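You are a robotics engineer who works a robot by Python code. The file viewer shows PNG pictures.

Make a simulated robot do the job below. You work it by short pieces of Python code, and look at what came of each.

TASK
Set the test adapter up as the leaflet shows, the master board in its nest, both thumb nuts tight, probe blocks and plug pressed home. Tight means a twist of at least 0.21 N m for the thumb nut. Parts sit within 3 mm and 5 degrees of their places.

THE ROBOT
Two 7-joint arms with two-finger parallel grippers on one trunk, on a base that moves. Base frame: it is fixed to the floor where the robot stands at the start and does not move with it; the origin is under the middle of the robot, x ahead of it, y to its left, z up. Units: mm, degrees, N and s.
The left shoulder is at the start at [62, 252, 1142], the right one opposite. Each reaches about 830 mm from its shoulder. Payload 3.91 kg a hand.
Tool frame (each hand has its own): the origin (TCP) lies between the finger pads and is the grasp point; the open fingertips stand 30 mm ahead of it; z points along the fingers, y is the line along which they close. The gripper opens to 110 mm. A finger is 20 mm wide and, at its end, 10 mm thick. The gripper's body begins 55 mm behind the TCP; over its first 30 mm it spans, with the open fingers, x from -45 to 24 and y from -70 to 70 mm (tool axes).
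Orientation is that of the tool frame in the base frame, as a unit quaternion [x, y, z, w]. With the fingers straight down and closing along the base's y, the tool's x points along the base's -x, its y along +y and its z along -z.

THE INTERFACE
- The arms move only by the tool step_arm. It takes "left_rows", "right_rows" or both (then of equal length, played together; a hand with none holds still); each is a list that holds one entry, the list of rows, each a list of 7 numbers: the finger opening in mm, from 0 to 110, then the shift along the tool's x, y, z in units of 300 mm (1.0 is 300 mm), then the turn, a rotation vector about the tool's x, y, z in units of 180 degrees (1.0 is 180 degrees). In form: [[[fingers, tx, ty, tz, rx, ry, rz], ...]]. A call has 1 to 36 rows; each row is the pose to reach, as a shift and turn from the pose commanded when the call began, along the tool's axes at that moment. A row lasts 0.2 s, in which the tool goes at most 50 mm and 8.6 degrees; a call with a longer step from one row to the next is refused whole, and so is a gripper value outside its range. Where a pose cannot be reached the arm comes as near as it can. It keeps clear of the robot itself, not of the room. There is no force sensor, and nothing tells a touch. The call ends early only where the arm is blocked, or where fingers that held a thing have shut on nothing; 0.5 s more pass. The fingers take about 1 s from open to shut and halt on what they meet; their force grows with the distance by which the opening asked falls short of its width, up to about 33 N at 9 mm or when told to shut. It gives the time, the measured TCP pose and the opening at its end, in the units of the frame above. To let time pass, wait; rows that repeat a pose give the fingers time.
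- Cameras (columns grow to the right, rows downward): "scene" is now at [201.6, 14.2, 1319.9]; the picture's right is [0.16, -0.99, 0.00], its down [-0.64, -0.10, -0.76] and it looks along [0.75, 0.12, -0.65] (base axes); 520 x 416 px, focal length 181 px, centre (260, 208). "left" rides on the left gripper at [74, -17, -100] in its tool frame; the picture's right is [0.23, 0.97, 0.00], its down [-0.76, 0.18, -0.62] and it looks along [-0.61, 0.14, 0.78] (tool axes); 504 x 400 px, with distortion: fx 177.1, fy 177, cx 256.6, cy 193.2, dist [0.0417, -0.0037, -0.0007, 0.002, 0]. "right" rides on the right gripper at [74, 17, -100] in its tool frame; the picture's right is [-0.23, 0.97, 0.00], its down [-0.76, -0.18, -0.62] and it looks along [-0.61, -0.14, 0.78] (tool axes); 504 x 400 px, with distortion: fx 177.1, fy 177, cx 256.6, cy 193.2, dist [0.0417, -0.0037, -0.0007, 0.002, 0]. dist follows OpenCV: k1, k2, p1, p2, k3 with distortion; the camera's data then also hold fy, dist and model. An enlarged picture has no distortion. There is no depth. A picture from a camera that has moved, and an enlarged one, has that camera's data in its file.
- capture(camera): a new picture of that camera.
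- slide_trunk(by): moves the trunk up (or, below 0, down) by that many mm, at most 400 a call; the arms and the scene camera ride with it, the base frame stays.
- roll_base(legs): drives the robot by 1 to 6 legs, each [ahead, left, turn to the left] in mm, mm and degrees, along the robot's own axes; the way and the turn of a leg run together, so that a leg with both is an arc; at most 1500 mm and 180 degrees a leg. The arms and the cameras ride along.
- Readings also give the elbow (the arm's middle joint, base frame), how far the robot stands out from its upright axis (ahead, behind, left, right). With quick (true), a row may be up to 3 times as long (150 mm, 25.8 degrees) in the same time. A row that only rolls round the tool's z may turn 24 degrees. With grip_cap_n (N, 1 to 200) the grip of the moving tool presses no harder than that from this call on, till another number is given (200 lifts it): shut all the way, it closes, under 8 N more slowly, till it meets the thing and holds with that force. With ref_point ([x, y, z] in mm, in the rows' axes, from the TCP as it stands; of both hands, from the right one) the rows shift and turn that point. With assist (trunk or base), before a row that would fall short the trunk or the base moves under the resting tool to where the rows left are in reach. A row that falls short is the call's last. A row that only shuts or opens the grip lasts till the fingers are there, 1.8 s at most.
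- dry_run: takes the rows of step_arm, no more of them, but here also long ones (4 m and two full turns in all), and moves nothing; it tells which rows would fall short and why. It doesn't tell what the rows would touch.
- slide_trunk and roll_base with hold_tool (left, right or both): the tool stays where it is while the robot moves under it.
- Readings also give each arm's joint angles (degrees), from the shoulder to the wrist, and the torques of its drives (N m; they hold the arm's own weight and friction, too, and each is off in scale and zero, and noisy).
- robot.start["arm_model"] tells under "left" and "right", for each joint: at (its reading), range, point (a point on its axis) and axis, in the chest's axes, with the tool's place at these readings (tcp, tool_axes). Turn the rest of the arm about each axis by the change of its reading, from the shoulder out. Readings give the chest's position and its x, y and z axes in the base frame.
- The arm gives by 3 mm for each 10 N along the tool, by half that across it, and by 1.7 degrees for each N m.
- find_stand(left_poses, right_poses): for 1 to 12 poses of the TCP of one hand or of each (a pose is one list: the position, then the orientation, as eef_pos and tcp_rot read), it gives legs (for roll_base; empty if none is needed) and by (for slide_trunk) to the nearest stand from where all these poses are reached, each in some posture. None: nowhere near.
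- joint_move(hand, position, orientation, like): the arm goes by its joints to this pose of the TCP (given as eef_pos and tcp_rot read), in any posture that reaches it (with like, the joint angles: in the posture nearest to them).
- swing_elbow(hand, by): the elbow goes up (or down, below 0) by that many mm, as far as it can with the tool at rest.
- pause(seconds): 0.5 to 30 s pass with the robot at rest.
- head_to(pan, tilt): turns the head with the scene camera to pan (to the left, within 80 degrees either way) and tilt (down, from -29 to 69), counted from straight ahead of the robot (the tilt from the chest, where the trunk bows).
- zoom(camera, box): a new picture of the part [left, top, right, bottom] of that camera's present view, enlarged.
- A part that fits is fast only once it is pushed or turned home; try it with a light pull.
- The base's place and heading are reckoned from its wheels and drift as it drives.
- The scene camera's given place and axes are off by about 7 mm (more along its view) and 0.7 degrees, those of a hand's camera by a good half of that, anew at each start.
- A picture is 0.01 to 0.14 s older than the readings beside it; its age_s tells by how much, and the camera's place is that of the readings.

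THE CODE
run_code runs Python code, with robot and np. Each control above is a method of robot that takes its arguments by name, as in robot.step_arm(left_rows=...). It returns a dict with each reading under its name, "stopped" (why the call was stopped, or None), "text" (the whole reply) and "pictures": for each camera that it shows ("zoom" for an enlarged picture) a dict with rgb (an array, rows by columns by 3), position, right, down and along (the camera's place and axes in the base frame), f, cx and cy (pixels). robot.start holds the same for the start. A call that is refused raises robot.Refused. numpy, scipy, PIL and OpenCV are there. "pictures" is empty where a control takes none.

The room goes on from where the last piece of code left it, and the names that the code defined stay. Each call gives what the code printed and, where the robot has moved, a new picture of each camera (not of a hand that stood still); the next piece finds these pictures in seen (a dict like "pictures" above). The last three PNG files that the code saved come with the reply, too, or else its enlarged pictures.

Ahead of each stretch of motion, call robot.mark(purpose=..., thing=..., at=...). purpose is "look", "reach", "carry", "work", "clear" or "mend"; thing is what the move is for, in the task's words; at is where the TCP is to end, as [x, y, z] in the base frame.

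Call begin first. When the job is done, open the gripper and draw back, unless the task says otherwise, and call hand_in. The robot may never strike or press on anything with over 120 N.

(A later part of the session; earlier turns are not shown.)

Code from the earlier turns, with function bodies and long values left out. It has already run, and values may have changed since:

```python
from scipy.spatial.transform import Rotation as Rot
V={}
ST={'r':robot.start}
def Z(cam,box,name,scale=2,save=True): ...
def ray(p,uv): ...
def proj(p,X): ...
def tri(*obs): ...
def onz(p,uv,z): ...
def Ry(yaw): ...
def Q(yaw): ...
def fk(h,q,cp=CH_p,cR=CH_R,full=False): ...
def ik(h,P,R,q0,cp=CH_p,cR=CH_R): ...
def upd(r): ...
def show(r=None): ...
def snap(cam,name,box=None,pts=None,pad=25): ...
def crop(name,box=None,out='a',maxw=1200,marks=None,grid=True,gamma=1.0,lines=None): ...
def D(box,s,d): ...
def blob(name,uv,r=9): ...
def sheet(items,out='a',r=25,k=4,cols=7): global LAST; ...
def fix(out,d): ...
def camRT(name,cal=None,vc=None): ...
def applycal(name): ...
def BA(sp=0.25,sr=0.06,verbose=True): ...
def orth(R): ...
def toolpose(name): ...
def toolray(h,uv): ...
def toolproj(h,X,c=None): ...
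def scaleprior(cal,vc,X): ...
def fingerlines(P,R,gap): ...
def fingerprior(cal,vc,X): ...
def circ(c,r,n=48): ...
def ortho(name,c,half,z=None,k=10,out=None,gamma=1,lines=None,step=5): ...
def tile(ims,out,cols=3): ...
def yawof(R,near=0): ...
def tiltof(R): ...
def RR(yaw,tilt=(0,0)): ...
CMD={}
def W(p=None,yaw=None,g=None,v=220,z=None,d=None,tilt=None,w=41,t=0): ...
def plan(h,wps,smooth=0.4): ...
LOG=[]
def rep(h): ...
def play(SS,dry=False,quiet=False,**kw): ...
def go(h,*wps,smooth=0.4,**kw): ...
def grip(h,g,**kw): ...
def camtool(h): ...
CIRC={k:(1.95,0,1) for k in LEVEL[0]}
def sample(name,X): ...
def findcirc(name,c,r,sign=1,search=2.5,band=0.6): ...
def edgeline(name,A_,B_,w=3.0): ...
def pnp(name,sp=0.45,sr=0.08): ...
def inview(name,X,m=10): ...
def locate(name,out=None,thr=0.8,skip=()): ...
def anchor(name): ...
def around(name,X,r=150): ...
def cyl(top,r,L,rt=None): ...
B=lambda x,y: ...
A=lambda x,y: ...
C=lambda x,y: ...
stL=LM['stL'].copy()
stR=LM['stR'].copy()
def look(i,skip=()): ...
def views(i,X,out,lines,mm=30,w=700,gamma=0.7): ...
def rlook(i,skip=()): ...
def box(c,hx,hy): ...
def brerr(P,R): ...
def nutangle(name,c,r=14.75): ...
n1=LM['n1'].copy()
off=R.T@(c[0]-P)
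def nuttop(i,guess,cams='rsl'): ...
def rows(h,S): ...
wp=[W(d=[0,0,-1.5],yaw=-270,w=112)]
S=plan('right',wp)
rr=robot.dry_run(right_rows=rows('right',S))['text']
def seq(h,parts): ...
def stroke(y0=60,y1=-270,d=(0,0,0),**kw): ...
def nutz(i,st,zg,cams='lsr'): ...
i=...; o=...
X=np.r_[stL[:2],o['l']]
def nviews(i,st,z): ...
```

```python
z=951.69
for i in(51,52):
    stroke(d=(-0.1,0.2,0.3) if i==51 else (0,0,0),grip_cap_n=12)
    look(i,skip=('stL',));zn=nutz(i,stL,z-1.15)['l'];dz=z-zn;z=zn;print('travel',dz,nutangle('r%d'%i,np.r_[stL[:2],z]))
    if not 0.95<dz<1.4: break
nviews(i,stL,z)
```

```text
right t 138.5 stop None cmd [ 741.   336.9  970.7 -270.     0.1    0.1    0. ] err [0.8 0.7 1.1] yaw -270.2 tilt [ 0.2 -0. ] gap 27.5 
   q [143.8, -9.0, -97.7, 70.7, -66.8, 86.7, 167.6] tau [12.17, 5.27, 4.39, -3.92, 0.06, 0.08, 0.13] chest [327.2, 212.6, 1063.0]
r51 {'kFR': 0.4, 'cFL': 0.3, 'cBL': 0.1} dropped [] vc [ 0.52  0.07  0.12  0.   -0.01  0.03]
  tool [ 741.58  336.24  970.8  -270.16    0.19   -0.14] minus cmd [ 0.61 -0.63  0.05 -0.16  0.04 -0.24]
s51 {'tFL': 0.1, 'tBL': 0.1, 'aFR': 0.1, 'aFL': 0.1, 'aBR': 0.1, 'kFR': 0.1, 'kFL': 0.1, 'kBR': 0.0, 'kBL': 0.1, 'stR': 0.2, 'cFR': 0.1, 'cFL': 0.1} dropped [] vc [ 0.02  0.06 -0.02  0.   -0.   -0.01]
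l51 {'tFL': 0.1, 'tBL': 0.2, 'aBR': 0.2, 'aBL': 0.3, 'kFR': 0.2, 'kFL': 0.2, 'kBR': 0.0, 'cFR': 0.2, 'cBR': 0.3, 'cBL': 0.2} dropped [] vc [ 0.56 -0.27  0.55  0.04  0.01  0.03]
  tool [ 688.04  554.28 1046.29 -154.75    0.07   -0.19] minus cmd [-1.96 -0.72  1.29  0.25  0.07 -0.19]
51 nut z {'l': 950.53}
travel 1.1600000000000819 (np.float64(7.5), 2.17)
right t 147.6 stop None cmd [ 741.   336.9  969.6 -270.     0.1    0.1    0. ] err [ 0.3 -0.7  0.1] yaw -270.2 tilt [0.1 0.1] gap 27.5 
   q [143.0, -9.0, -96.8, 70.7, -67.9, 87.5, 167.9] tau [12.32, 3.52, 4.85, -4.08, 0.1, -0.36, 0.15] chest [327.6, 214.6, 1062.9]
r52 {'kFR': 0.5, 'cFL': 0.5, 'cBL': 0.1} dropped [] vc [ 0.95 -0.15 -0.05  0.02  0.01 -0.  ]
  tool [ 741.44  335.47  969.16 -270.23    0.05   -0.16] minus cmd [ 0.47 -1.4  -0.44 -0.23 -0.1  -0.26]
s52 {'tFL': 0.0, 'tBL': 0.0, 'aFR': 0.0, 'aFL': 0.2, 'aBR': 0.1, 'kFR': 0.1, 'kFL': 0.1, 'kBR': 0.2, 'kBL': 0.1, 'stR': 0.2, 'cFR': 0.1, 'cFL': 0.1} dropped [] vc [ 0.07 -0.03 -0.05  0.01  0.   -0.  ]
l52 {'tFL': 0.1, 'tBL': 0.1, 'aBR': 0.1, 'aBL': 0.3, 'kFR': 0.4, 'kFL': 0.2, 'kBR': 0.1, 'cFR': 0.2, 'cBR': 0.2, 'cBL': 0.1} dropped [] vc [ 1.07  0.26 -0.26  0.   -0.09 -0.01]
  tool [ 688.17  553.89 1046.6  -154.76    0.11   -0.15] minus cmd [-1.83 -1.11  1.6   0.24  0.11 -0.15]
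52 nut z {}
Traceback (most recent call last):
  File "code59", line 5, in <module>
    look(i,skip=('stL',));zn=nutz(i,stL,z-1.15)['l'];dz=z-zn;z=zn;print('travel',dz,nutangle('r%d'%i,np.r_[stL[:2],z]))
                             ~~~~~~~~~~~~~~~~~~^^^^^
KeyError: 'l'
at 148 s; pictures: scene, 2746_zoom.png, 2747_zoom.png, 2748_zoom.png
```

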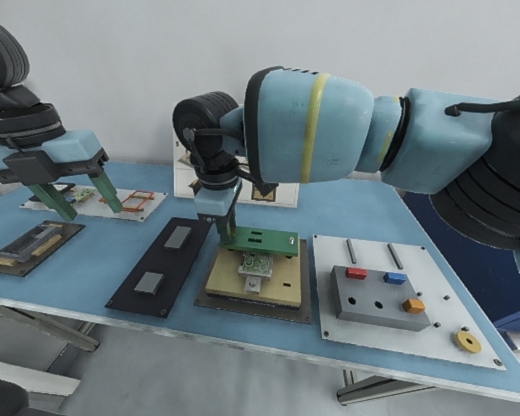

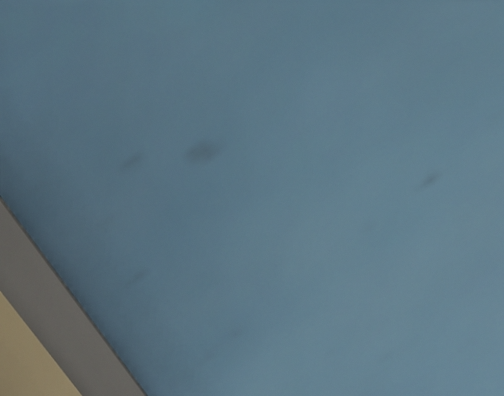

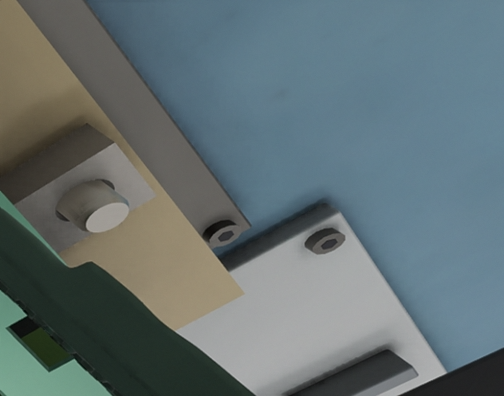

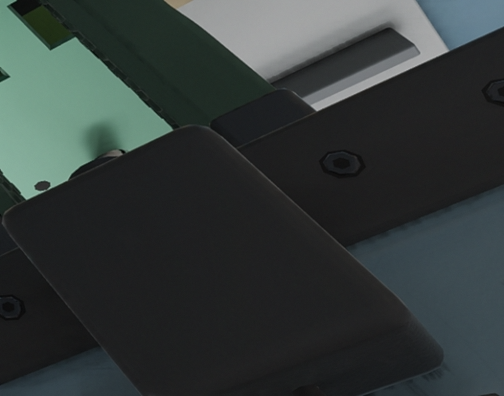

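```python
def nutfit(name,st,zg,dz=1.5):
    best=(0,0,0);s=np.linspace(-3.4,3.4,11)
    for z in np.arange(zg-dz,zg+dz+.01,0.05):
        a=np.arange(0,30,0.5);n=np.radians(a[:,None]+30*np.arange(12)).ravel();N=np.stack([np.cos(n),np.sin(n),0*n],1);Tn=np.stack([-np.sin(n),np.cos(n),0*n],1)
        X=np.r_[st[:2],z]+N[:,None]*14.5+Tn[:,None]*s[None,:,None]
        d=np.sqrt(np.linalg.norm(sample(name,X+0.15*N[:,None])-sample(name,X-0.15*N[:,None]),axis=2)).mean(1).reshape(len(a),12).mean(1)
        if d.max()>best[0]: best=(d.max(),z,a[d.argmax()])
    return round(float(best[1]),2),float(best[2]),round(float(best[0]),1)
for i,z in[(49,952.8),(50,951.7),(51,950.5),(52,949.4)]: print(i,nutfit('l%d'%i,stL,z),nutfit('r%d'%i,stL,z))
print(LOG[-1][1]['text'])
nviews(52,stL,949.4)
```

```text
49 (952.8, 1.0, 7.0) (952.8, 1.0, 7.0)
50 (951.65, 29.5, 6.8) (951.5, 0.0, 6.9)
51 (950.55, 8.5, 5.9) (950.35, 8.0, 6.2)
52 (949.5, 20.5, 5.9) (949.3, 21.5, 5.5)
clock: 147.6
left_eef_pos: [687.8, 553.4, 1047.3]
left_tcp_rot: [0.976, 0.218, 0.002, -0.001]
left_finger_gap: 59.8
left_joint angles: [141.6, 66.7, -78.5, 114.4, 109.7, -112.4, -102.2]
left_joint torques: [12.38, -3.93, 7.92, -3.26, 0.04, 0.09, -0.23]
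left_elbow: [494.6, 758.5, 1112.1]
right_eef_pos: [741.3, 336.2, 969.7]
right_tcp_rot: [-0.706, 0.708, 0.001, 0.0]
right_finger_gap: 27.5
right_joint angles: [143.0, -9.0, -96.8, 70.7, -67.9, 87.5, 167.9]
right_joint torques: [12.32, 3.52, 4.85, -4.08, 0.1, -0.36, 0.15]
right_elbow: [650.6, 42.0, 1163.2]
right joints allow a turn about the tool's z of: [0.0, -340.0]
trunk travel left (down, up): [-315.0, 199.0]
robot x, y, heading: [266.6, 216.0, -0.3]
stands out: [531.0, 313.0, 617.0, 315.0]
chest position: [327.6, 214.6, 1062.9]
chest axes: [[0.8403, -0.0039, -0.5422], [0.0048, 1.0, 0.0003], [0.5421, -0.0029, 0.8403]]
head pan, tilt: [9.0, 40.4]
at 148 s; pictures: n52.png
```

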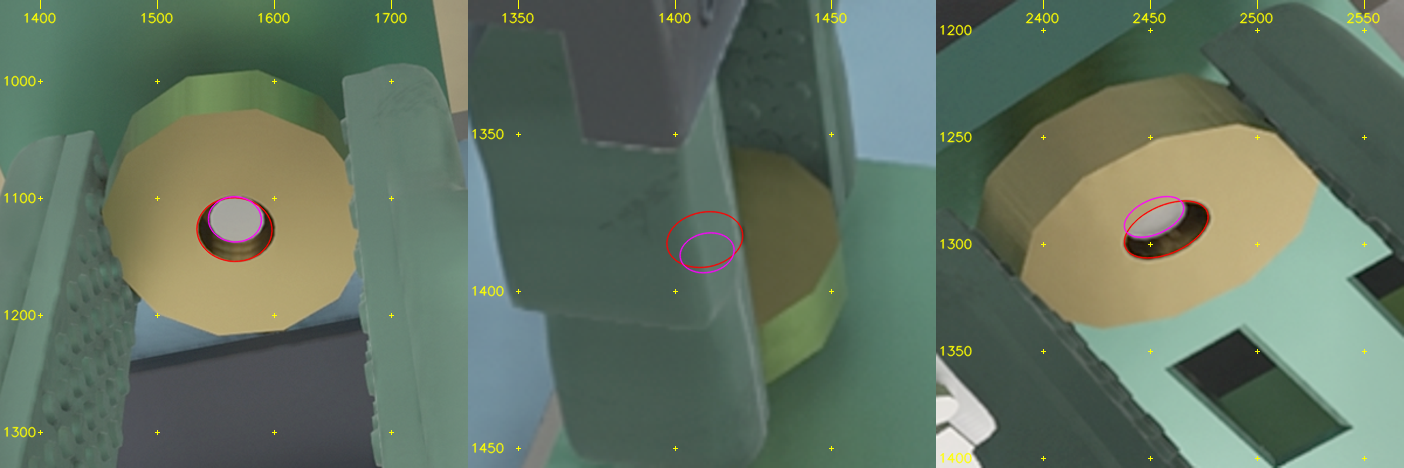

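```python
play({'right':seq('right',[39,[W(yaw=60,w=112,d=[0,0.3,0.2])]])});t0_=[ST['r']['right_joint torques'][6]]
grip('right',0,grip_cap_n=11)
def turn(a,w=60):
    r=go('right',W(yaw=CMD['right'][3]-a,d=[0,0,-1.25*a/360],w=w),quiet=True,smooth=0.2)
    R=Rot.from_quat(r['right_tcp_rot']).as_matrix();t=r['right_joint torques'][6]
    print('yaw cmd %.1f is %.1f tau7 %.2f gap %.1f'%(CMD['right'][3],yawof(R,CMD['right'][3]),t,r['right_finger_gap']),r['right_joint torques'])
    return t
print('free tau7',np.mean([l[1]['right_joint torques'][6] for l in LOG]).round(3),np.std([l[1]['right_joint torques'][6] for l in LOG]).round(3))
for a in(90,30,30,30,30,30):
    t=turn(a,90 if a>40 else 60)
    if abs(t-0.095)>0.1: break
look(53,skip=('stL',));print(nutfit('l53',stL,949),nutfit('r53',stL,949))
nviews(53,stL,949)
```

```text
right t 151.8 stop None cmd [741.  337.2 969.8  60.    0.1   0.1  39. ] err [-1.   0.6 -0.5] yaw 60.0 tilt [0.1 0.1] gap 39.4 
   q [130.5, -9.5, -80.4, 70.3, -85.4, 100.3, -159.5] tau [12.02, 2.98, 4.96, -1.25, -0.04, 0.1, 0.07] chest [326.3, 214.5, 1064.2]
right t 152.8 stop None cmd [741.  337.2 969.8  60.    0.1   0.1   0. ] err [-0.6  0.3 -0.6] yaw 60.0 tilt [0.3 0. ] gap 29.3 
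   q [130.5, -9.4, -80.4, 70.4, -85.4, 100.2, -159.5] tau [12.01, 1.99, 5.09, 0.3, 0.34, 0.3, 0.14] chest [326.5, 214.5, 1064.2]
free tau7 0.09 0.029
yaw cmd -30.0 is -30.4 tau7 0.02 gap 27.6 [12.45, 0.86, 5.27, -1.44, 0.05, -0.46, 0.02]
yaw cmd -60.0 is -60.3 tau7 0.08 gap 27.2 [12.4, 4.06, 5.15, -1.48, -0.13, 0.05, 0.08]
yaw cmd -90.0 is -89.8 tau7 0.13 gap 27.2 [12.66, 3.74, 4.97, -1.7, -0.01, -0.03, 0.13]
yaw cmd -120.0 is -120.0 tau7 0.18 gap 28.5 [11.84, 1.88, 5.13, -0.79, 0.43, -0.07, 0.18]
yaw cmd -150.0 is -150.3 tau7 -0.09 gap 28.3 [11.87, 2.56, 5.61, -1.87, 0.07, -0.51, -0.09]
r53 {'tBL': 0.3, 'aBR': 0.2, 'aBL': 0.2, 'kFR': 0.2, 'kFL': 0.2, 'cBL': 0.3} dropped [] vc [ 1.6   1.64 -0.23 -0.05 -0.07 -0.06]
  tool [ 741.77  336.47  968.58 -150.41    0.02    0.01] minus cmd [ 0.8  -0.7  -0.49 -0.41 -0.13 -0.09]
s53 {'tFL': 0.0, 'tBL': 0.1, 'aFR': 0.0, 'aFL': 0.1, 'aBR': 0.1, 'kFR': 0.1, 'kFL': 0.1, 'kBR': 0.1, 'kBL': 0.0, 'stR': 0.1, 'cFR': 0.1, 'cFL': 0.2} dropped [] vc [ 0.07 -0.03 -0.04  0.    0.   -0.  ]
l53 {'tFL': 0.1, 'tBL': 0.1, 'aBR': 0.1, 'aBL': 0.3, 'kFR': 0.4, 'kFL': 0.1, 'kBR': 0.1, 'cFR': 0.2, 'cBR': 0.2, 'cBL': 0.1} dropped [] vc [ 1.12  0.26 -0.28  0.   -0.09 -0.01]
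  tool [ 688.23  553.97 1046.59 -154.76    0.1    -0.15] minus cmd [-1.77 -1.03  1.59  0.24  0.1  -0.15]
(949.0, 17.0, 2.9) (949.15, 15.0, 4.8)
at 160 s; pictures: scene, right, n53.png
```

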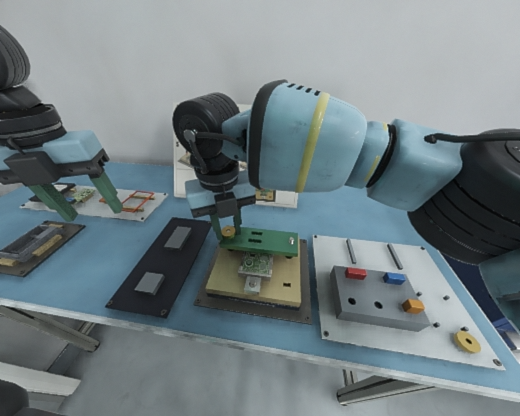

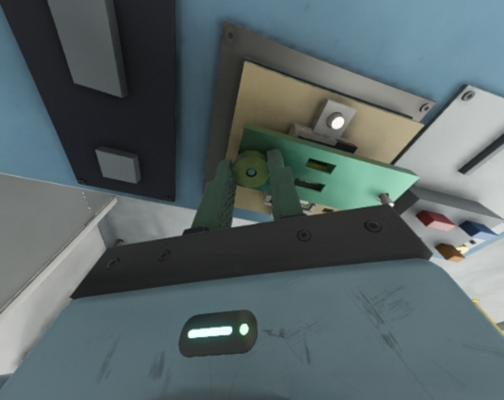

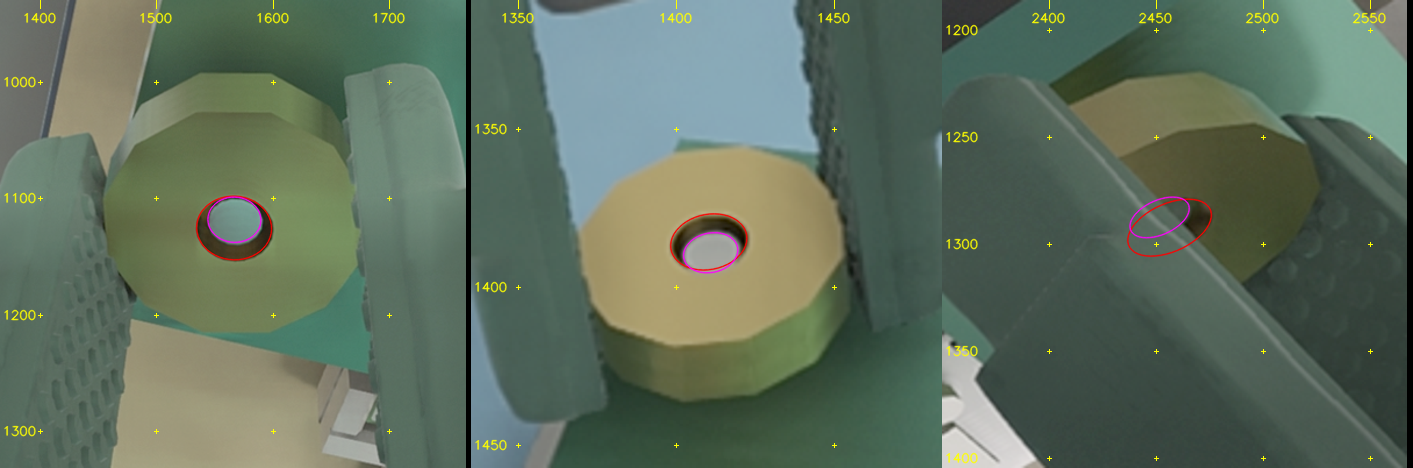

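```python
print(nutfit('s53',stL,949,0.5))
def tight(a,cap,i,st,w=8):
    r=go('right',W(yaw=CMD['right'][3]-a,w=w),quiet=True,smooth=0.4,grip_cap_n=cap)
    R=Rot.from_quat(r['right_tcp_rot']).as_matrix();t=r['right_joint torques'][6]
    print('cap',cap,'yaw cmd %.1f is %.2f twist %.2f gap %.1f'%(CMD['right'][3],yawof(R,CMD['right'][3]),t-0.09,r['right_finger_gap']),r['right_joint torques'])
    look(i,skip=('stL','stR'));print([nutfit(c+str(i),st,949,0.5) for c in 'rsl']);return t-0.09
tight(8,16,54,stL);nviews(54,stL,949)
```

```text
(948.75, 16.0, 5.6)
cap 16 yaw cmd -158.0 is -157.40 twist 0.22 gap 27.3 [12.49, 4.43, 4.87, -2.57, 0.1, -0.06, 0.31]
r54 {'tBL': 0.2, 'aBR': 0.1, 'aBL': 0.2, 'kFR': 0.3, 'kFL': 0.1, 'cBR': 0.2, 'cBL': 0.2} dropped [] vc [ 1.81  1.6   0.56  0.   -0.04  0.04]
  tool [ 741.6   336.31  968.55 -157.37    0.12   -0.06] minus cmd [ 0.63 -0.86 -0.52  0.63 -0.03 -0.16]
s54 {'tFL': 0.1, 'tBL': 0.0, 'aFR': 0.0, 'aFL': 0.1, 'aBR': 0.0, 'kFR': 0.1, 'kFL': 0.1, 'kBR': 0.2, 'kBL': 0.2, 'cFR': 0.1, 'cFL': 0.1} dropped [] vc [ 0.07  0.06 -0.02  0.    0.   -0.  ]
l54 {'tFL': 0.1, 'tBL': 0.1, 'aBR': 0.1, 'aBL': 0.3, 'kFR': 0.4, 'kFL': 0.2, 'kBR': 0.1, 'cFR': 0.2, 'cBR': 0.2, 'cBL': 0.1} dropped [] vc [ 1.09  0.23 -0.29  0.01 -0.09 -0.01]
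  tool [ 688.19  554.22 1046.49 -154.75    0.09   -0.14] minus cmd [-1.81 -0.78  1.49  0.25  0.09 -0.14]
[(949.0, 15.5, 4.6), (948.7, 14.5, 5.4), (948.95, 15.5, 2.6)]
at 162 s; pictures: scene, right, n54.png
```

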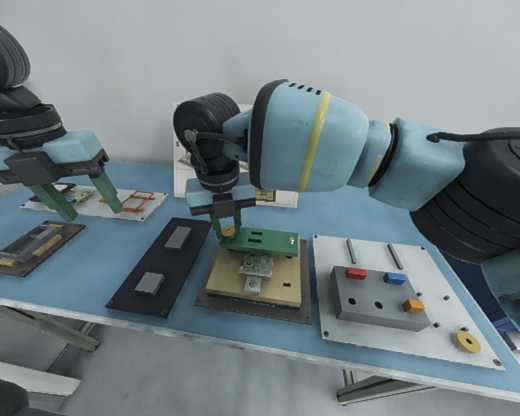

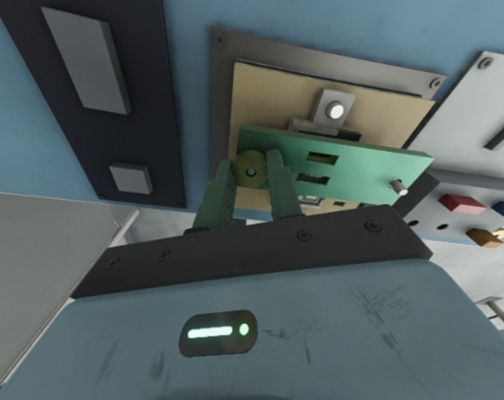

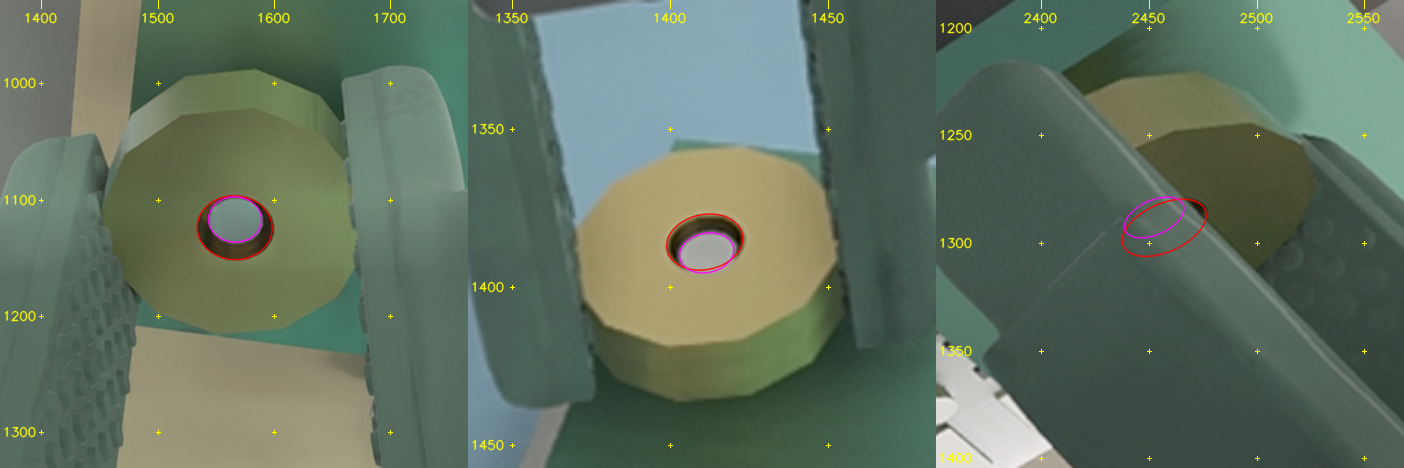

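```python
tight(7,25,55,stL);nviews(55,stL,949)
```

```text
cap 25 yaw cmd -165.0 is -164.26 twist 0.39 gap 26.9 [11.71, 4.01, 4.83, -2.77, -0.07, -0.12, 0.48]
r55 {'aBR': 0.2, 'aBL': 0.3, 'kFR': 0.3, 'kFL': 0.3, 'cBR': 0.2, 'cBL': 0.3} dropped [] vc [ 3.18  0.89  0.56  0.06 -0.01  0.02]
  tool [ 741.62  336.38  968.51 -164.21    0.03   -0.04] minus cmd [ 0.66 -0.8  -0.56  0.79 -0.12 -0.14]
s55 {'tFL': 0.1, 'tBL': 0.1, 'aFR': 0.0, 'aFL': 0.1, 'aBR': 0.0, 'kFR': 0.1, 'kFL': 0.0, 'kBR': 0.1, 'kBL': 0.0, 'cFR': 0.1, 'cFL': 0.2} dropped [] vc [ 0.08  0.04 -0.05  0.    0.   -0.  ]
l55 {'tFL': 0.1, 'tBL': 0.1, 'aBR': 0.1, 'aBL': 0.3, 'kFR': 0.4, 'kFL': 0.1, 'kBR': 0.1, 'cFR': 0.2, 'cBR': 0.2, 'cBL': 0.1} dropped [] vc [ 1.19  0.27 -0.33  0.01 -0.09 -0.01]
  tool [ 688.29  554.35 1046.45 -154.75    0.09   -0.14] minus cmd [-1.71 -0.65  1.45  0.25  0.09 -0.14]
[(949.0, 9.5, 4.2), (948.7, 8.5, 5.3), (949.0, 8.0, 2.6)]
at 164 s; pictures: scene, right, n55.png
```

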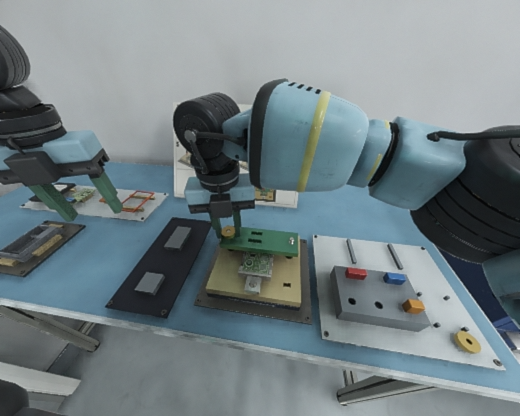

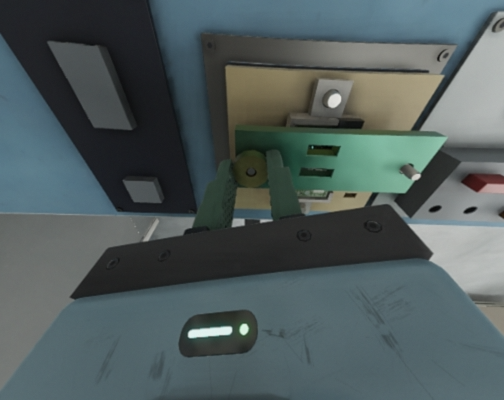

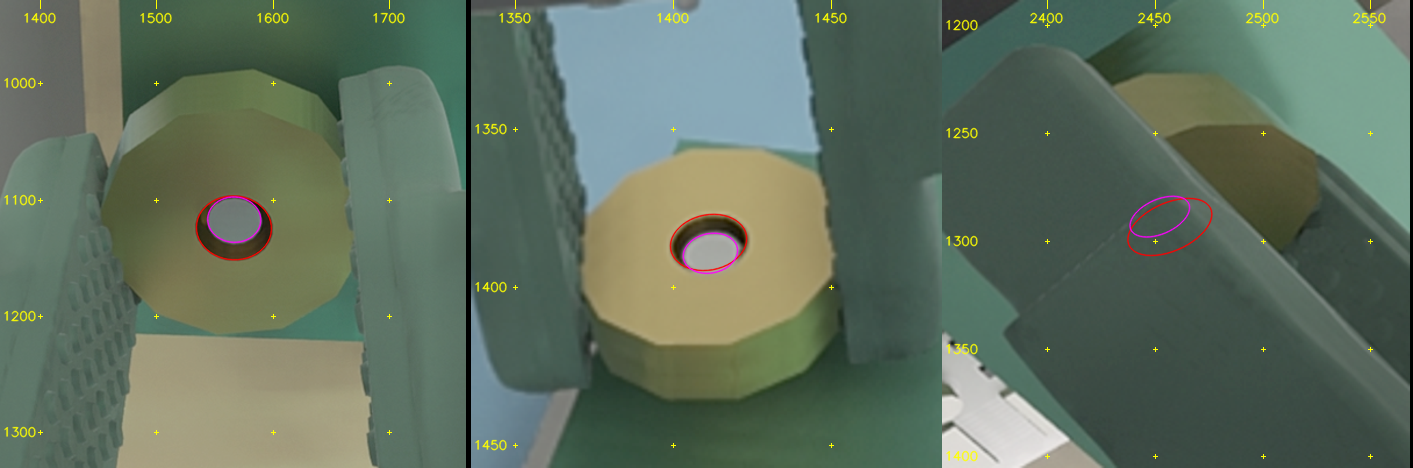

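```python
CIRC.pop('stL')
robot.mark(purpose='clear',thing='first thumb nut',at=[741,336,1005])
r=grip('right',42,quiet=True);print('tau7 after release',r['right_joint torques'][6])
robot.mark(purpose='reach',thing='second thumb nut',at=[n1[0],n1[1],889.8])
wp=[W(z=1005,v=100,yaw=-158),W([680,80,1003],-78),W([n1[0]+1,n1[1]+3,965],-24,tilt=(0,0)),W([n1[0]+1.3,n1[1],906],-18,v=100)]
rr=robot.dry_run(right_rows=rows('right',plan('right',wp)))['text'];print(rr);assert 'every row' in rr
go('right',*wp)
look(56,skip=('n1',))
P,R=toolpose('r56');c=findcirc('r56',n1,4.2);print(c,c[0]-P)
print([nutfit(k+'56',stL,949,0.5) for k in 'sl'])
tile([crop('r56',[1100,750,2050,1400],None,700,lines=fingerlines(P,R,42)+[circ(n1,15)]),crop('s56',[1250,1300,1900,1850],None,600),crop('l56',[2250,1100,2850,1650],None,600)],'w56')
```

```text
tau7 after release 0.05
every row is in reach
right t 169.2 stop None cmd [633.  -96.7 906.  -18.    0.    0.   42. ] err [ 0.5 -0.9 -0.5] yaw -18.3 tilt [0.1 0.1] gap 42.2 
   q [117.8, 73.7, -75.3, 135.2, -83.8, 98.0, -100.4] tau [6.91, 2.15, 4.56, -0.77, -0.05, -0.01, 0.08] chest [326.7, 213.9, 1063.1]
r56 {'tFR': 0.2} dropped [] vc [-1.09  1.08 -0.84  0.02  0.02 -0.  ]
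  tool [632.23 -98.17 905.58 -18.32  -0.03   0.27] minus cmd [-0.82 -1.42 -0.42 -0.32 -0.03  0.27]
s56 {'tFL': 0.1, 'tBL': 0.1, 'aFR': 0.0, 'aFL': 0.1, 'aBR': 0.2, 'kFR': 0.1, 'kFL': 0.1, 'kBR': 0.1, 'kBL': 0.1, 'stR': 0.2, 'cFR': 0.2, 'cFL': 0.2} dropped [] vc [ 0.07 -0.01 -0.05  0.   -0.   -0.  ]
l56 {'tFL': 0.1, 'tBL': 0.1, 'aBR': 0.1, 'aBL': 0.3, 'kFR': 0.4, 'kFL': 0.1, 'kBR': 0.0, 'stR': 0.2, 'cFR': 0.0, 'cBR': 0.2, 'cBL': 0.1} dropped [] vc [ 1.08  0.27 -0.31  0.   -0.09 -0.01]
  tool [ 688.2   554.25 1046.47 -154.75    0.08   -0.15] minus cmd [-1.8  -0.75  1.47  0.25  0.08 -0.15]
(array([631.90254542, -96.6936709 , 868.81815201]), 0.8308495283126831, np.float64(4.264816977446698)) [ -0.32772899   1.47374826 -36.75780625]
[(948.75, 9.0, 5.3), (948.95, 9.0, 8.3)]
at 169 s; pictures: scene, right
```

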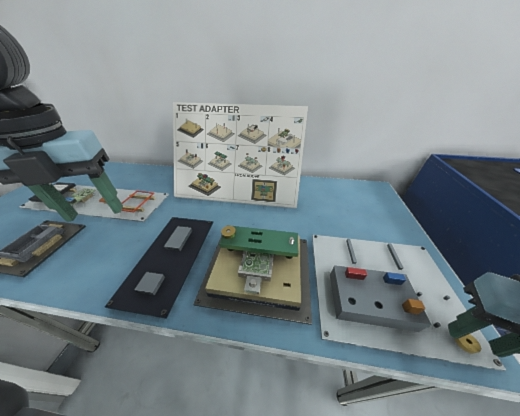

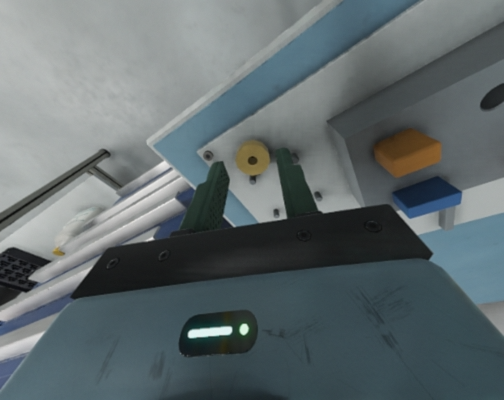

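```python
CIRC.pop('n1')
go('right',W(d=[-0.3,1.0,-6],v=35),W(d=[0,0,-9.8],v=35))
P,R=rlook(57);c=findcirc('r57',n1,4.2);off=R.T@(c[0]-P);print(c,off)
if abs(off[0])>0.7:
    go('right',W(d=R@[0.7*off[0],0.7*off[1],0],t=0.2),smooth=0.2)
grip('right',0,grip_cap_n=12)
P,R=rlook(58);c=findcirc('r58',n1,4.2);off=R.T@(c[0]-P);print(c,off)
assert 26<ST['r']['right_finger_gap']<31
robot.mark(purpose='carry',thing='second thumb nut',at=[stR[0],stR[1],975])
tg=stR+[0,0.6,14+4]-Ry(60)@off
wp=[W(z=965,v=130),W([650,-45,1005],0),W([tg[0]-2,tg[1]-6,1005],57),W(tg,60,v=45,tilt=(0,0.15))]
rr=robot.dry_run(right_rows=rows('right',plan('right',wp)))['text'];print(rr);assert 'every row' in rr
r=go('right',*wp);print([l for l in r['text'].split('\n') if 'allow' in l])
look(59,skip=('stR',))
P,R=toolpose('r59');T=P+R@off;X=nuttop(59,T);print(T,stR-T)
views(59,stR+[0,0,10],'w59',[circ(T,15),circ(T,4.2),(circ(T-[0,0,10],15),1),(circ(stR,3),2)],mm=30,w=550)
```

```text
right t 170.4 stop None cmd [632.7 -95.7 890.2 -18.    0.    0.   42. ] err [ 0.8 -0.5  0.6] yaw -18.3 tilt [ 0. -0.] gap 42.2 
   q [115.7, 73.9, -76.3, 135.8, -86.4, 96.2, -100.1] tau [6.7, 2.88, 4.41, -0.57, -0.05, 0.02, 0.1] chest [326.6, 213.9, 1063.1]
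r57 {'tFR': 0.1} dropped [] vc [ 0.07  0.65 -0.36  0.01  0.    0.  ]
  tool [631.48 -96.82 888.96 -18.25  -0.09   0.13] minus cmd [-1.27 -1.08 -1.24 -0.25 -0.09  0.13]
(array([631.60542466, -96.82483357, 868.81815201]), 0.9405621290206909, np.float64(4.221282468389175)) [-0.14878483  0.08120108 20.14118356]
right t 172.1 stop None cmd [632.7 -95.7 890.2 -18.    0.    0.    0. ] err [ 0.7 -0.5  0.6] yaw -18.3 tilt [ 0. -0.] gap 28.5 
   q [115.6, 73.9, -76.3, 135.8, -86.4, 96.2, -100.1] tau [6.76, 2.4, 4.48, -0.86, -0.02, 0.05, 0.09] chest [326.6, 213.9, 1063.1]
r58 {'tFR': 0.1} dropped [] vc [ 0.07  0.65 -0.35  0.01  0.    0.  ]
  tool [631.41 -96.82 888.98 -18.26  -0.08   0.11] minus cmd [-1.33 -1.08 -1.22 -0.26 -0.08  0.11]
(array([631.63042734, -96.55839527, 868.81815201]), 0.937334418296814, np.float64(4.2244761421855195)) [-0.15036225  0.35558745 20.15960428]
every row is in reach
right t 175.8 stop None cmd [741.9 204.1 985.3  60.    0.    0.1   0. ] err [ 0.3 -1.4  1.2] yaw 60.1 tilt [-0.1  0.2] gap 28.5 
   q [132.3, 13.4, -80.5, 93.1, -79.8, 101.2, -158.8] tau [12.28, 0.54, 5.48, -2.08, -0.07, 0.07, 0.04] chest [326.6, 213.8, 1063.4]
["right joints allow a turn about the tool's z of: [350.0, -10.0]"]
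r59 {'tBL': 0.2, 'aFL': 0.1, 'aBR': 0.1, 'kFR': 0.1, 'kFL': 0.4, 'cFR': 0.1, 'cFL': 0.4} dropped [] vc [ 0.1  -0.49  0.7   0.06  0.04  0.  ]
  tool [741.83 203.26 986.42  60.04  -0.14   0.05] minus cmd [-0.03 -0.89  1.12  0.04 -0.14 -0.1 ]
s59 {'tFL': 0.1, 'tBL': 0.1, 'aFR': 0.0, 'aFL': 0.1, 'aBR': 0.1, 'kFR': 0.1, 'kFL': 0.1, 'kBR': 0.1, 'kBL': 0.1, 'cFR': 0.1, 'cFL': 0.3} dropped [] vc [ 0.04 -0.02 -0.02  0.    0.01 -0.  ]
l59 {'tFL': 0.1, 'tBL': 0.1, 'aBR': 0.1, 'aBL': 0.2, 'kFR': 0.4, 'kFL': 0.2, 'kBR': 0.1, 'cFR': 0.2, 'cBR': 0.2, 'cBL': 0.1} dropped [] vc [ 1.11  0.28 -0.32  0.01 -0.08 -0.01]
  tool [ 688.4   554.29 1046.85 -154.76    0.1    -0.14] minus cmd [-1.6  -0.71  1.85  0.24  0.1  -0.14]
nut top [742.08 203.86 965.53] ['r59', 'l59'] [0.1, 0.1]
[741.58339616 203.51637241 966.26019867] [  0.04456627   0.33930464 -19.11626436]
at 176 s; pictures: scene, right, w59.png
```

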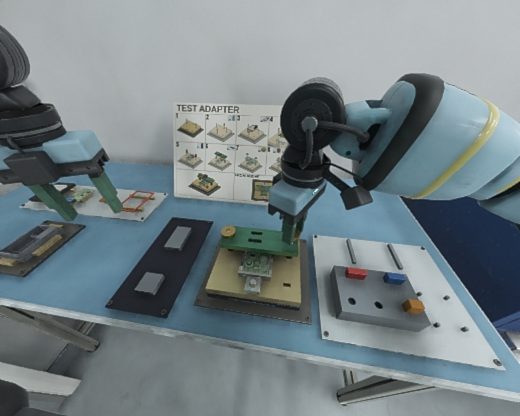

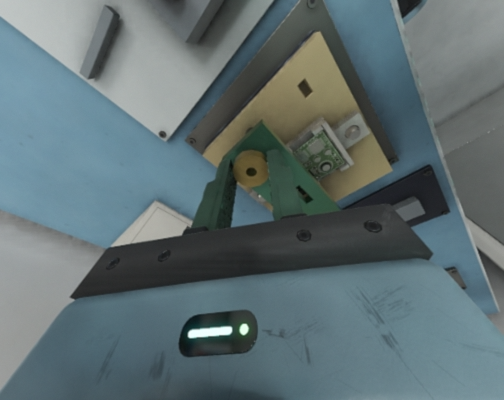

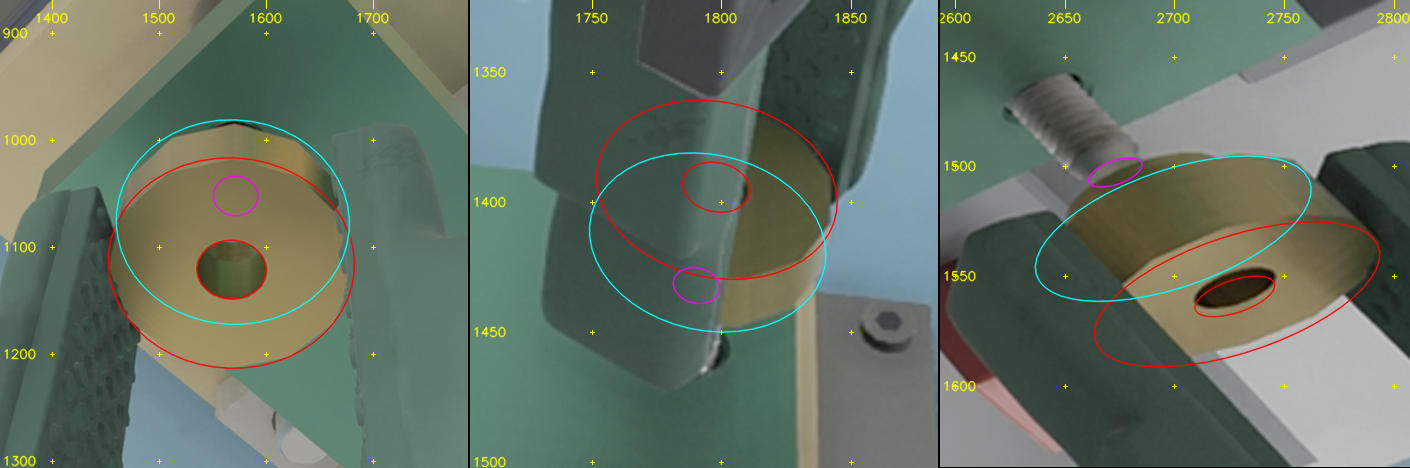

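```python
go('right',W(d=[-0.4,0.1,-2.5],v=12),W(d=[0,0,-10.0],v=13))
look(60,skip=('stR',));X=nuttop(60,np.r_[stR[:2],954]);o=nutz(60,stR,954);print([nutfit(k+'60',stR,954) for k in 'rl'])
z=nutfit('l60',stR,954)[0]
if abs(z-953.9)<0.5:
    robot.mark(purpose='work',thing='second thumb nut',at=[stR[0],stR[1],970])
    wp=[W(d=[0,0,-1.4],yaw=-270,w=112)]
    rr=robot.dry_run(right_rows=rows('right',plan('right',wp)))['text'];print(rr);assert 'every row' in rr
    r=go('right',*wp);print([l for l in r['text'].split('\n') if 'allow' in l])
    look(61,skip=('stR',));o=nutz(61,stR,952.8);print([nutfit(k+'61',stR,952.8) for k in 'rl']);nviews(61,stR,952.8)
else: nviews(60,stR,954)
```

```text
right t 177.7 stop None cmd [741.5 204.2 972.8  60.    0.    0.1   0. ] err [-0.2 -0.2  2.4] yaw 59.7 tilt [-0.  -0.2] gap 27.5 
   q [131.1, 13.8, -81.1, 94.3, -81.0, 100.2, -158.1] tau [10.93, 1.66, 4.34, -0.87, -0.1, -0.03, 0.08] chest [326.3, 213.9, 1063.4]
r60 {'tBL': 0.0, 'aFL': 0.2, 'aBR': 0.1, 'kFR': 0.1, 'kFL': 0.2, 'cFR': 0.1, 'cFL': 0.4} dropped [] vc [ 0.89 -0.5   0.63  0.01 -0.01  0.01]
  tool [741.22 202.99 974.93  59.73  -0.01  -0.11] minus cmd [-0.24 -1.26  2.12 -0.27 -0.01 -0.26]
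s60 {'tFL': 0.1, 'tBL': 0.1, 'aFR': 0.0, 'aFL': 0.2, 'aBR': 0.1, 'kFR': 0.1, 'kFL': 0.0, 'kBR': 0.1, 'kBL': 0.0, 'cFR': 0.1, 'cFL': 0.2} dropped [] vc [ 0.06 -0.03 -0.04  0.    0.   -0.  ]
l60 {'tFL': 0.1, 'tBL': 0.1, 'aBR': 0.1, 'aBL': 0.2, 'kFR': 0.2, 'kFL': 0.1, 'kBR': 0.2, 'cFR': 0.1, 'cBR': 0.3, 'cBL': 0.0} dropped [] vc [ 0.24 -0.27  0.2  -0.02  0.01  0.08]
  tool [ 688.01  554.43 1046.83 -154.76    0.09   -0.19] minus cmd [-1.99 -0.57  1.83  0.24  0.09 -0.19]
nut top [741.62 203.89 953.86] ['r60', 'l60'] [0.1, 0.1]
60 nut z {'l': 953.87, 'r': 953.81}
[(953.9, 5.0, 5.4), (953.85, 6.5, 3.4)]
every row is in reach
right t 181.4 stop None cmd [ 741.5  204.2  971.4 -270.     0.     0.1    0. ] err [ 0.1 -0.2  1.4] yaw -269.8 tilt [-0.   0.2] gap 27.3 
   q [155.2, 11.3, -110.9, 94.2, -58.3, 76.1, 162.6] tau [10.6, 2.5, 3.9, -4.96, 0.11, 0.02, 0.14] chest [326.2, 214.8, 1064.0]
["right joints allow a turn about the tool's z of: [20.0, -340.0]"]
r61 {'tBL': 0.2, 'aFR': 0.2, 'aBR': 0.4} dropped [] vc [-0.22  0.35  1.03  0.01  0.01 -0.02]
  tool [ 741.82  203.3   972.62 -269.82   -0.01    0.02] minus cmd [ 0.36 -0.95  1.22  0.18 -0.01 -0.13]
s61 {'tFL': 0.1, 'tBL': 0.1, 'aFR': 0.0, 'aFL': 0.1, 'aBR': 0.0, 'kFR': 0.1, 'kFL': 0.0, 'kBR': 0.1, 'kBL': 0.1, 'cFR': 0.1, 'cFL': 0.2} dropped [] vc [ 0.05 -0.05  0.03 -0.   -0.   -0.  ]
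l61 {'tFL': 0.1, 'tBL': 0.1, 'aBR': 0.2, 'aBL': 0.2, 'kFR': 0.2, 'kFL': 0.1, 'kBR': 0.2, 'cFR': 0.0, 'cBR': 0.3, 'cBL': 0.1} dropped [] vc [ 0.3  -0.29  0.17 -0.01  0.01  0.08]
  tool [ 688.08  554.5  1046.81 -154.75    0.09   -0.19] minus cmd [-1.92 -0.5   1.81  0.25  0.09 -0.19]
61 nut z {}
[(952.95, 8.0, 4.7), (952.65, 9.0, 6.7)]
at 181 s; pictures: scene, right, n61.png
```

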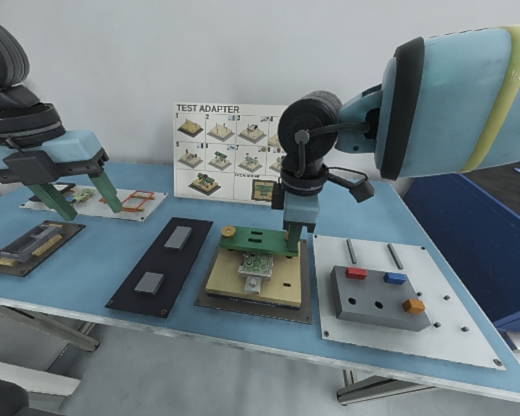

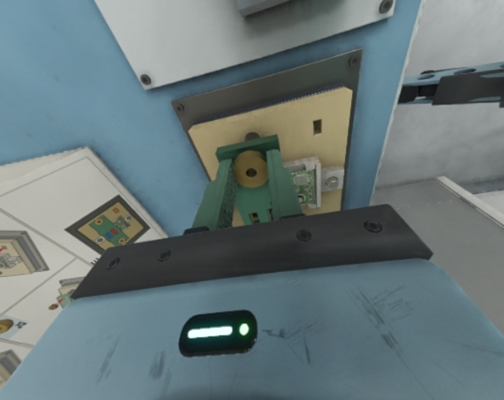

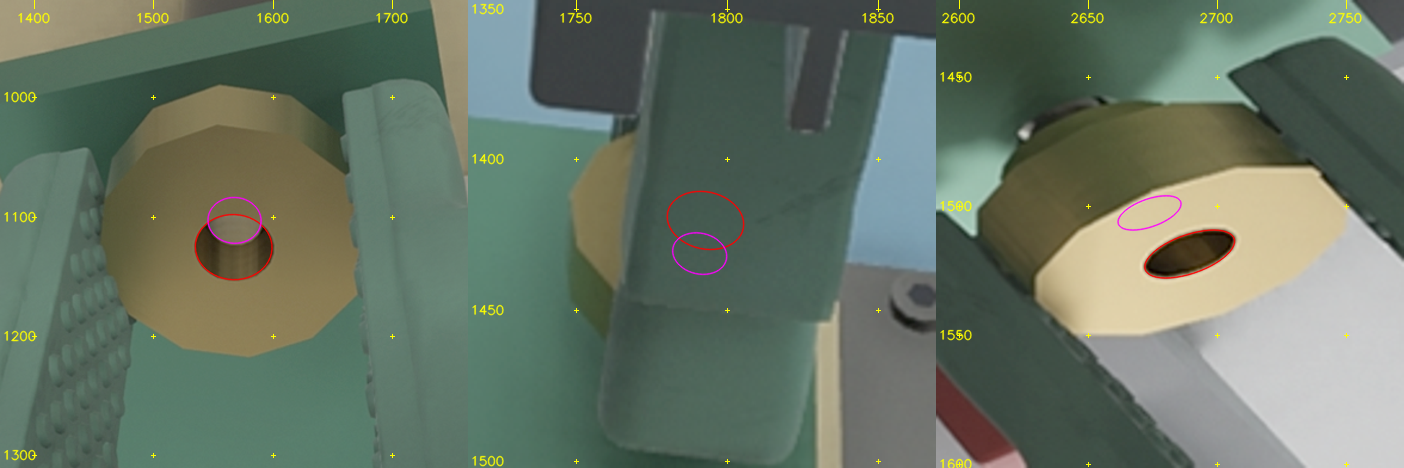

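```python
z=952.65
for i in(62,63,64):
    stroke(d=(0,0.5,0.6) if i==62 else (0,0,0),grip_cap_n=12)
    snap('left','l%d'%i,[220,40,504,270]);locate('l%d'%i,skip=('stR',));f=nutfit('l%d'%i,stR,z-1.15);dz=z-f[0];z=f[0];print('travel',dz,f)
    if not 0.9<dz<1.4: break
look(i,skip=('stR',));nviews(i,stR,z)
```

```text
right t 190.3 stop None cmd [ 741.5  204.7  970.9 -270.     0.     0.1    0. ] err [-0.2 -1.4 -0.5] yaw -270.5 tilt [-0.1  0.1] gap 27.3 
   q [154.4, 11.4, -110.0, 94.4, -59.4, 76.6, 163.9] tau [11.24, 3.72, 5.03, -3.66, 0.3, 0.1, 0.04] chest [328.3, 213.9, 1063.0]
l62 {'tFL': 0.3, 'tBL': 0.3, 'aBR': 0.1, 'aBL': 0.2, 'kFR': 0.1, 'kFL': 0.2, 'kBR': 0.0, 'cFR': 0.2, 'cBR': 0.3, 'cBL': 0.2} dropped [] vc [ 1.97 -0.26 -0.26  0.01 -0.02 -0.02]
  tool [ 688.39  554.43 1046.65 -154.74    0.09   -0.21] minus cmd [-1.61 -0.57  1.65  0.26  0.09 -0.21]
travel 1.1000000000000227 (951.55, 21.5, 6.5)
right t 199.6 stop None cmd [ 741.5  204.7  969.7 -270.     0.     0.1    0. ] err [0.4 0.7 0.2] yaw -270.2 tilt [ 0.2 -0. ] gap 27.3 
   q [153.4, 11.8, -109.0, 94.4, -60.3, 77.2, 164.1] tau [12.06, 3.16, 4.59, -6.22, -0.23, -0.28, 0.12] chest [326.6, 213.6, 1062.8]
l63 {'tFL': 0.1, 'tBL': 0.1, 'aBR': 0.1, 'aBL': 0.2, 'kFR': 0.3, 'kFL': 0.0, 'kBR': 0.0, 'cFR': 0.0, 'cBR': 0.3, 'cBL': 0.1} dropped [] vc [ 0.58  0.26  0.28  0.02 -0.01  0.02]
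  tool [ 687.89  554.26 1046.89 -154.75    0.09   -0.2 ] minus cmd [-2.11 -0.74  1.89  0.25  0.09 -0.2 ]
travel 1.099999999999909 (950.45, 9.0, 6.6)
right t 208.4 stop None cmd [ 741.5  204.7  968.6 -270.     0.     0.1    0. ] err [ 0.4 -1.1 -0.2] yaw -270.3 tilt [-0.2 -0.2] gap 27.5 
   q [152.8, 12.0, -108.5, 94.8, -61.2, 77.6, 164.8] tau [12.29, 1.56, 5.49, -4.34, 0.53, -0.07, 0.14] chest [327.3, 214.3, 1064.7]
l64 {'tFL': 0.4, 'tBL': 0.2, 'aBR': 0.1, 'aBL': 0.1, 'kFR': 0.2, 'kFL': 0.2, 'kBR': 0.2, 'cFR': 0.3, 'cBR': 0.2, 'cBL': 0.2} dropped [] vc [ 1.15  1.02  0.19 -0.03  0.01  0.01]
  tool [ 688.38  554.14 1046.78 -154.73    0.12   -0.21] minus cmd [-1.62 -0.86  1.78  0.27  0.12 -0.21]
travel 1.1000000000000227 (949.35, 20.0, 6.6)
r64 {'tBL': 0.4, 'aFR': 0.2, 'aBR': 0.7} dropped [] vc [ 0.64 -0.17 -0.37 -0.   -0.   -0.05]
  tool [ 741.31  202.96  968.64 -270.33   -0.16   -0.36] minus cmd [-0.15 -1.79  0.08 -0.33 -0.16 -0.51]
s64 {'tFL': 0.1, 'tBL': 0.1, 'aFR': 0.1, 'aFL': 0.1, 'aBR': 0.0, 'kFR': 0.1, 'kFL': 0.1, 'kBR': 0.1, 'kBL': 0.0, 'cFR': 0.1, 'cFL': 0.2} dropped [] vc [ 0.04  0.01  0.03  0.    0.   -0.  ]
l64 {'tFL': 0.4, 'tBL': 0.2, 'aBR': 0.1, 'aBL': 0.1, 'kFR': 0.2, 'kFL': 0.2, 'kBR': 0.2, 'cFR': 0.3, 'cBR': 0.2, 'cBL': 0.2} dropped [] vc [ 1.15  1.01  0.2  -0.03  0.01  0.02]
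  tool [ 688.37  554.14 1046.79 -154.73    0.12   -0.21] minus cmd [-1.63 -0.86  1.79  0.27  0.12 -0.21]
at 208 s; pictures: scene, right, n64.png
```

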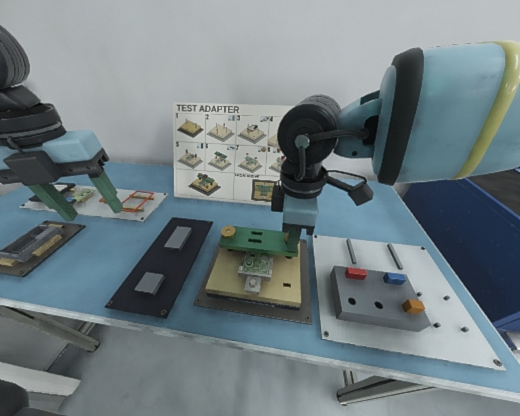

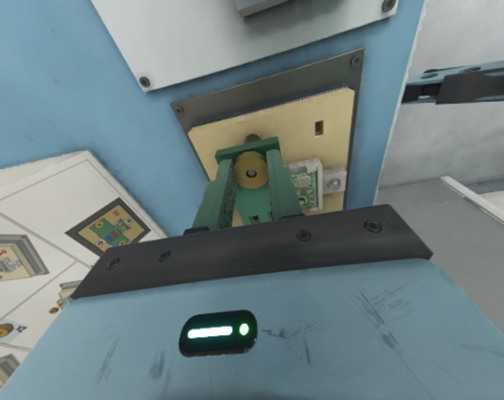

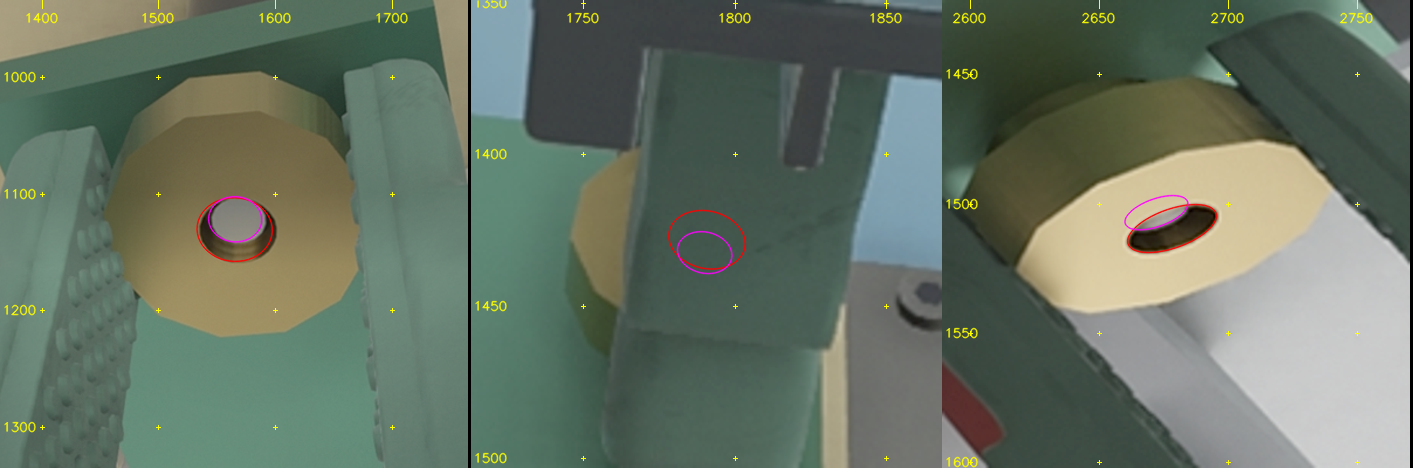

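```python
play({'right':seq('right',[39,[W(yaw=60,w=112,d=[0,0.2,0.5])]])},quiet=True)
grip('right',0,grip_cap_n=12,quiet=True)
go('right',W(yaw=-50,w=110,d=[0,0,-0.35]),W(yaw=-115,w=45,d=[0,0,-0.15]),W(yaw=-120,w=12))
look(65,skip=('stR',));print([nutfit(k+'65',stR,949,0.6) for k in 'rsl']);nviews(65,stR,948.9)
```

```text
right t 217.5 stop None cmd [ 741.5  204.9  968.6 -120.     0.     0.1    0. ] err [ 1.  -0.4 -0.1] yaw -120.2 tilt [-0.3  0.2] gap 27.5 
   q [139.2, 14.1, -91.9, 94.2, -73.8, 91.2, 19.9] tau [13.26, -0.01, 6.48, -3.36, 0.08, -0.55, 0.15] chest [327.1, 214.2, 1064.4]
r65 {'tBL': 0.1, 'aBR': 0.1, 'cFL': 0.0, 'cBR': 0.0} dropped [] vc [ 2.15  1.07 -0.34  0.03 -0.04  0.02]
  tool [ 741.69  204.29  968.14 -120.23   -0.14    0.27] minus cmd [ 0.23 -0.66 -0.43 -0.23 -0.14  0.12]
s65 {'tFL': 0.1, 'tBL': 0.0, 'aFR': 0.1, 'aFL': 0.0, 'aBR': 0.1, 'kFR': 0.1, 'kFL': 0.1, 'kBR': 0.1, 'kBL': 0.1, 'cFR': 0.1, 'cFL': 0.3} dropped [] vc [-0.   -0.01 -0.01  0.   -0.   -0.  ]
l65 {'tFL': 0.4, 'tBL': 0.2, 'aBR': 0.1, 'aBL': 0.1, 'kFR': 0.2, 'kFL': 0.2, 'kBR': 0.2, 'cFR': 0.4, 'cBR': 0.3, 'cBL': 0.2} dropped [] vc [ 1.19  1.05  0.23 -0.03  0.01  0.02]
  tool [ 688.13  554.   1046.89 -154.74    0.13   -0.22] minus cmd [-1.87 -1.    1.89  0.26  0.13 -0.22]
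[(948.85, 7.5, 7.9), (948.8, 8.0, 2.7), (948.8, 8.0, 3.4)]
at 217 s; pictures: scene, right, n65.png
```

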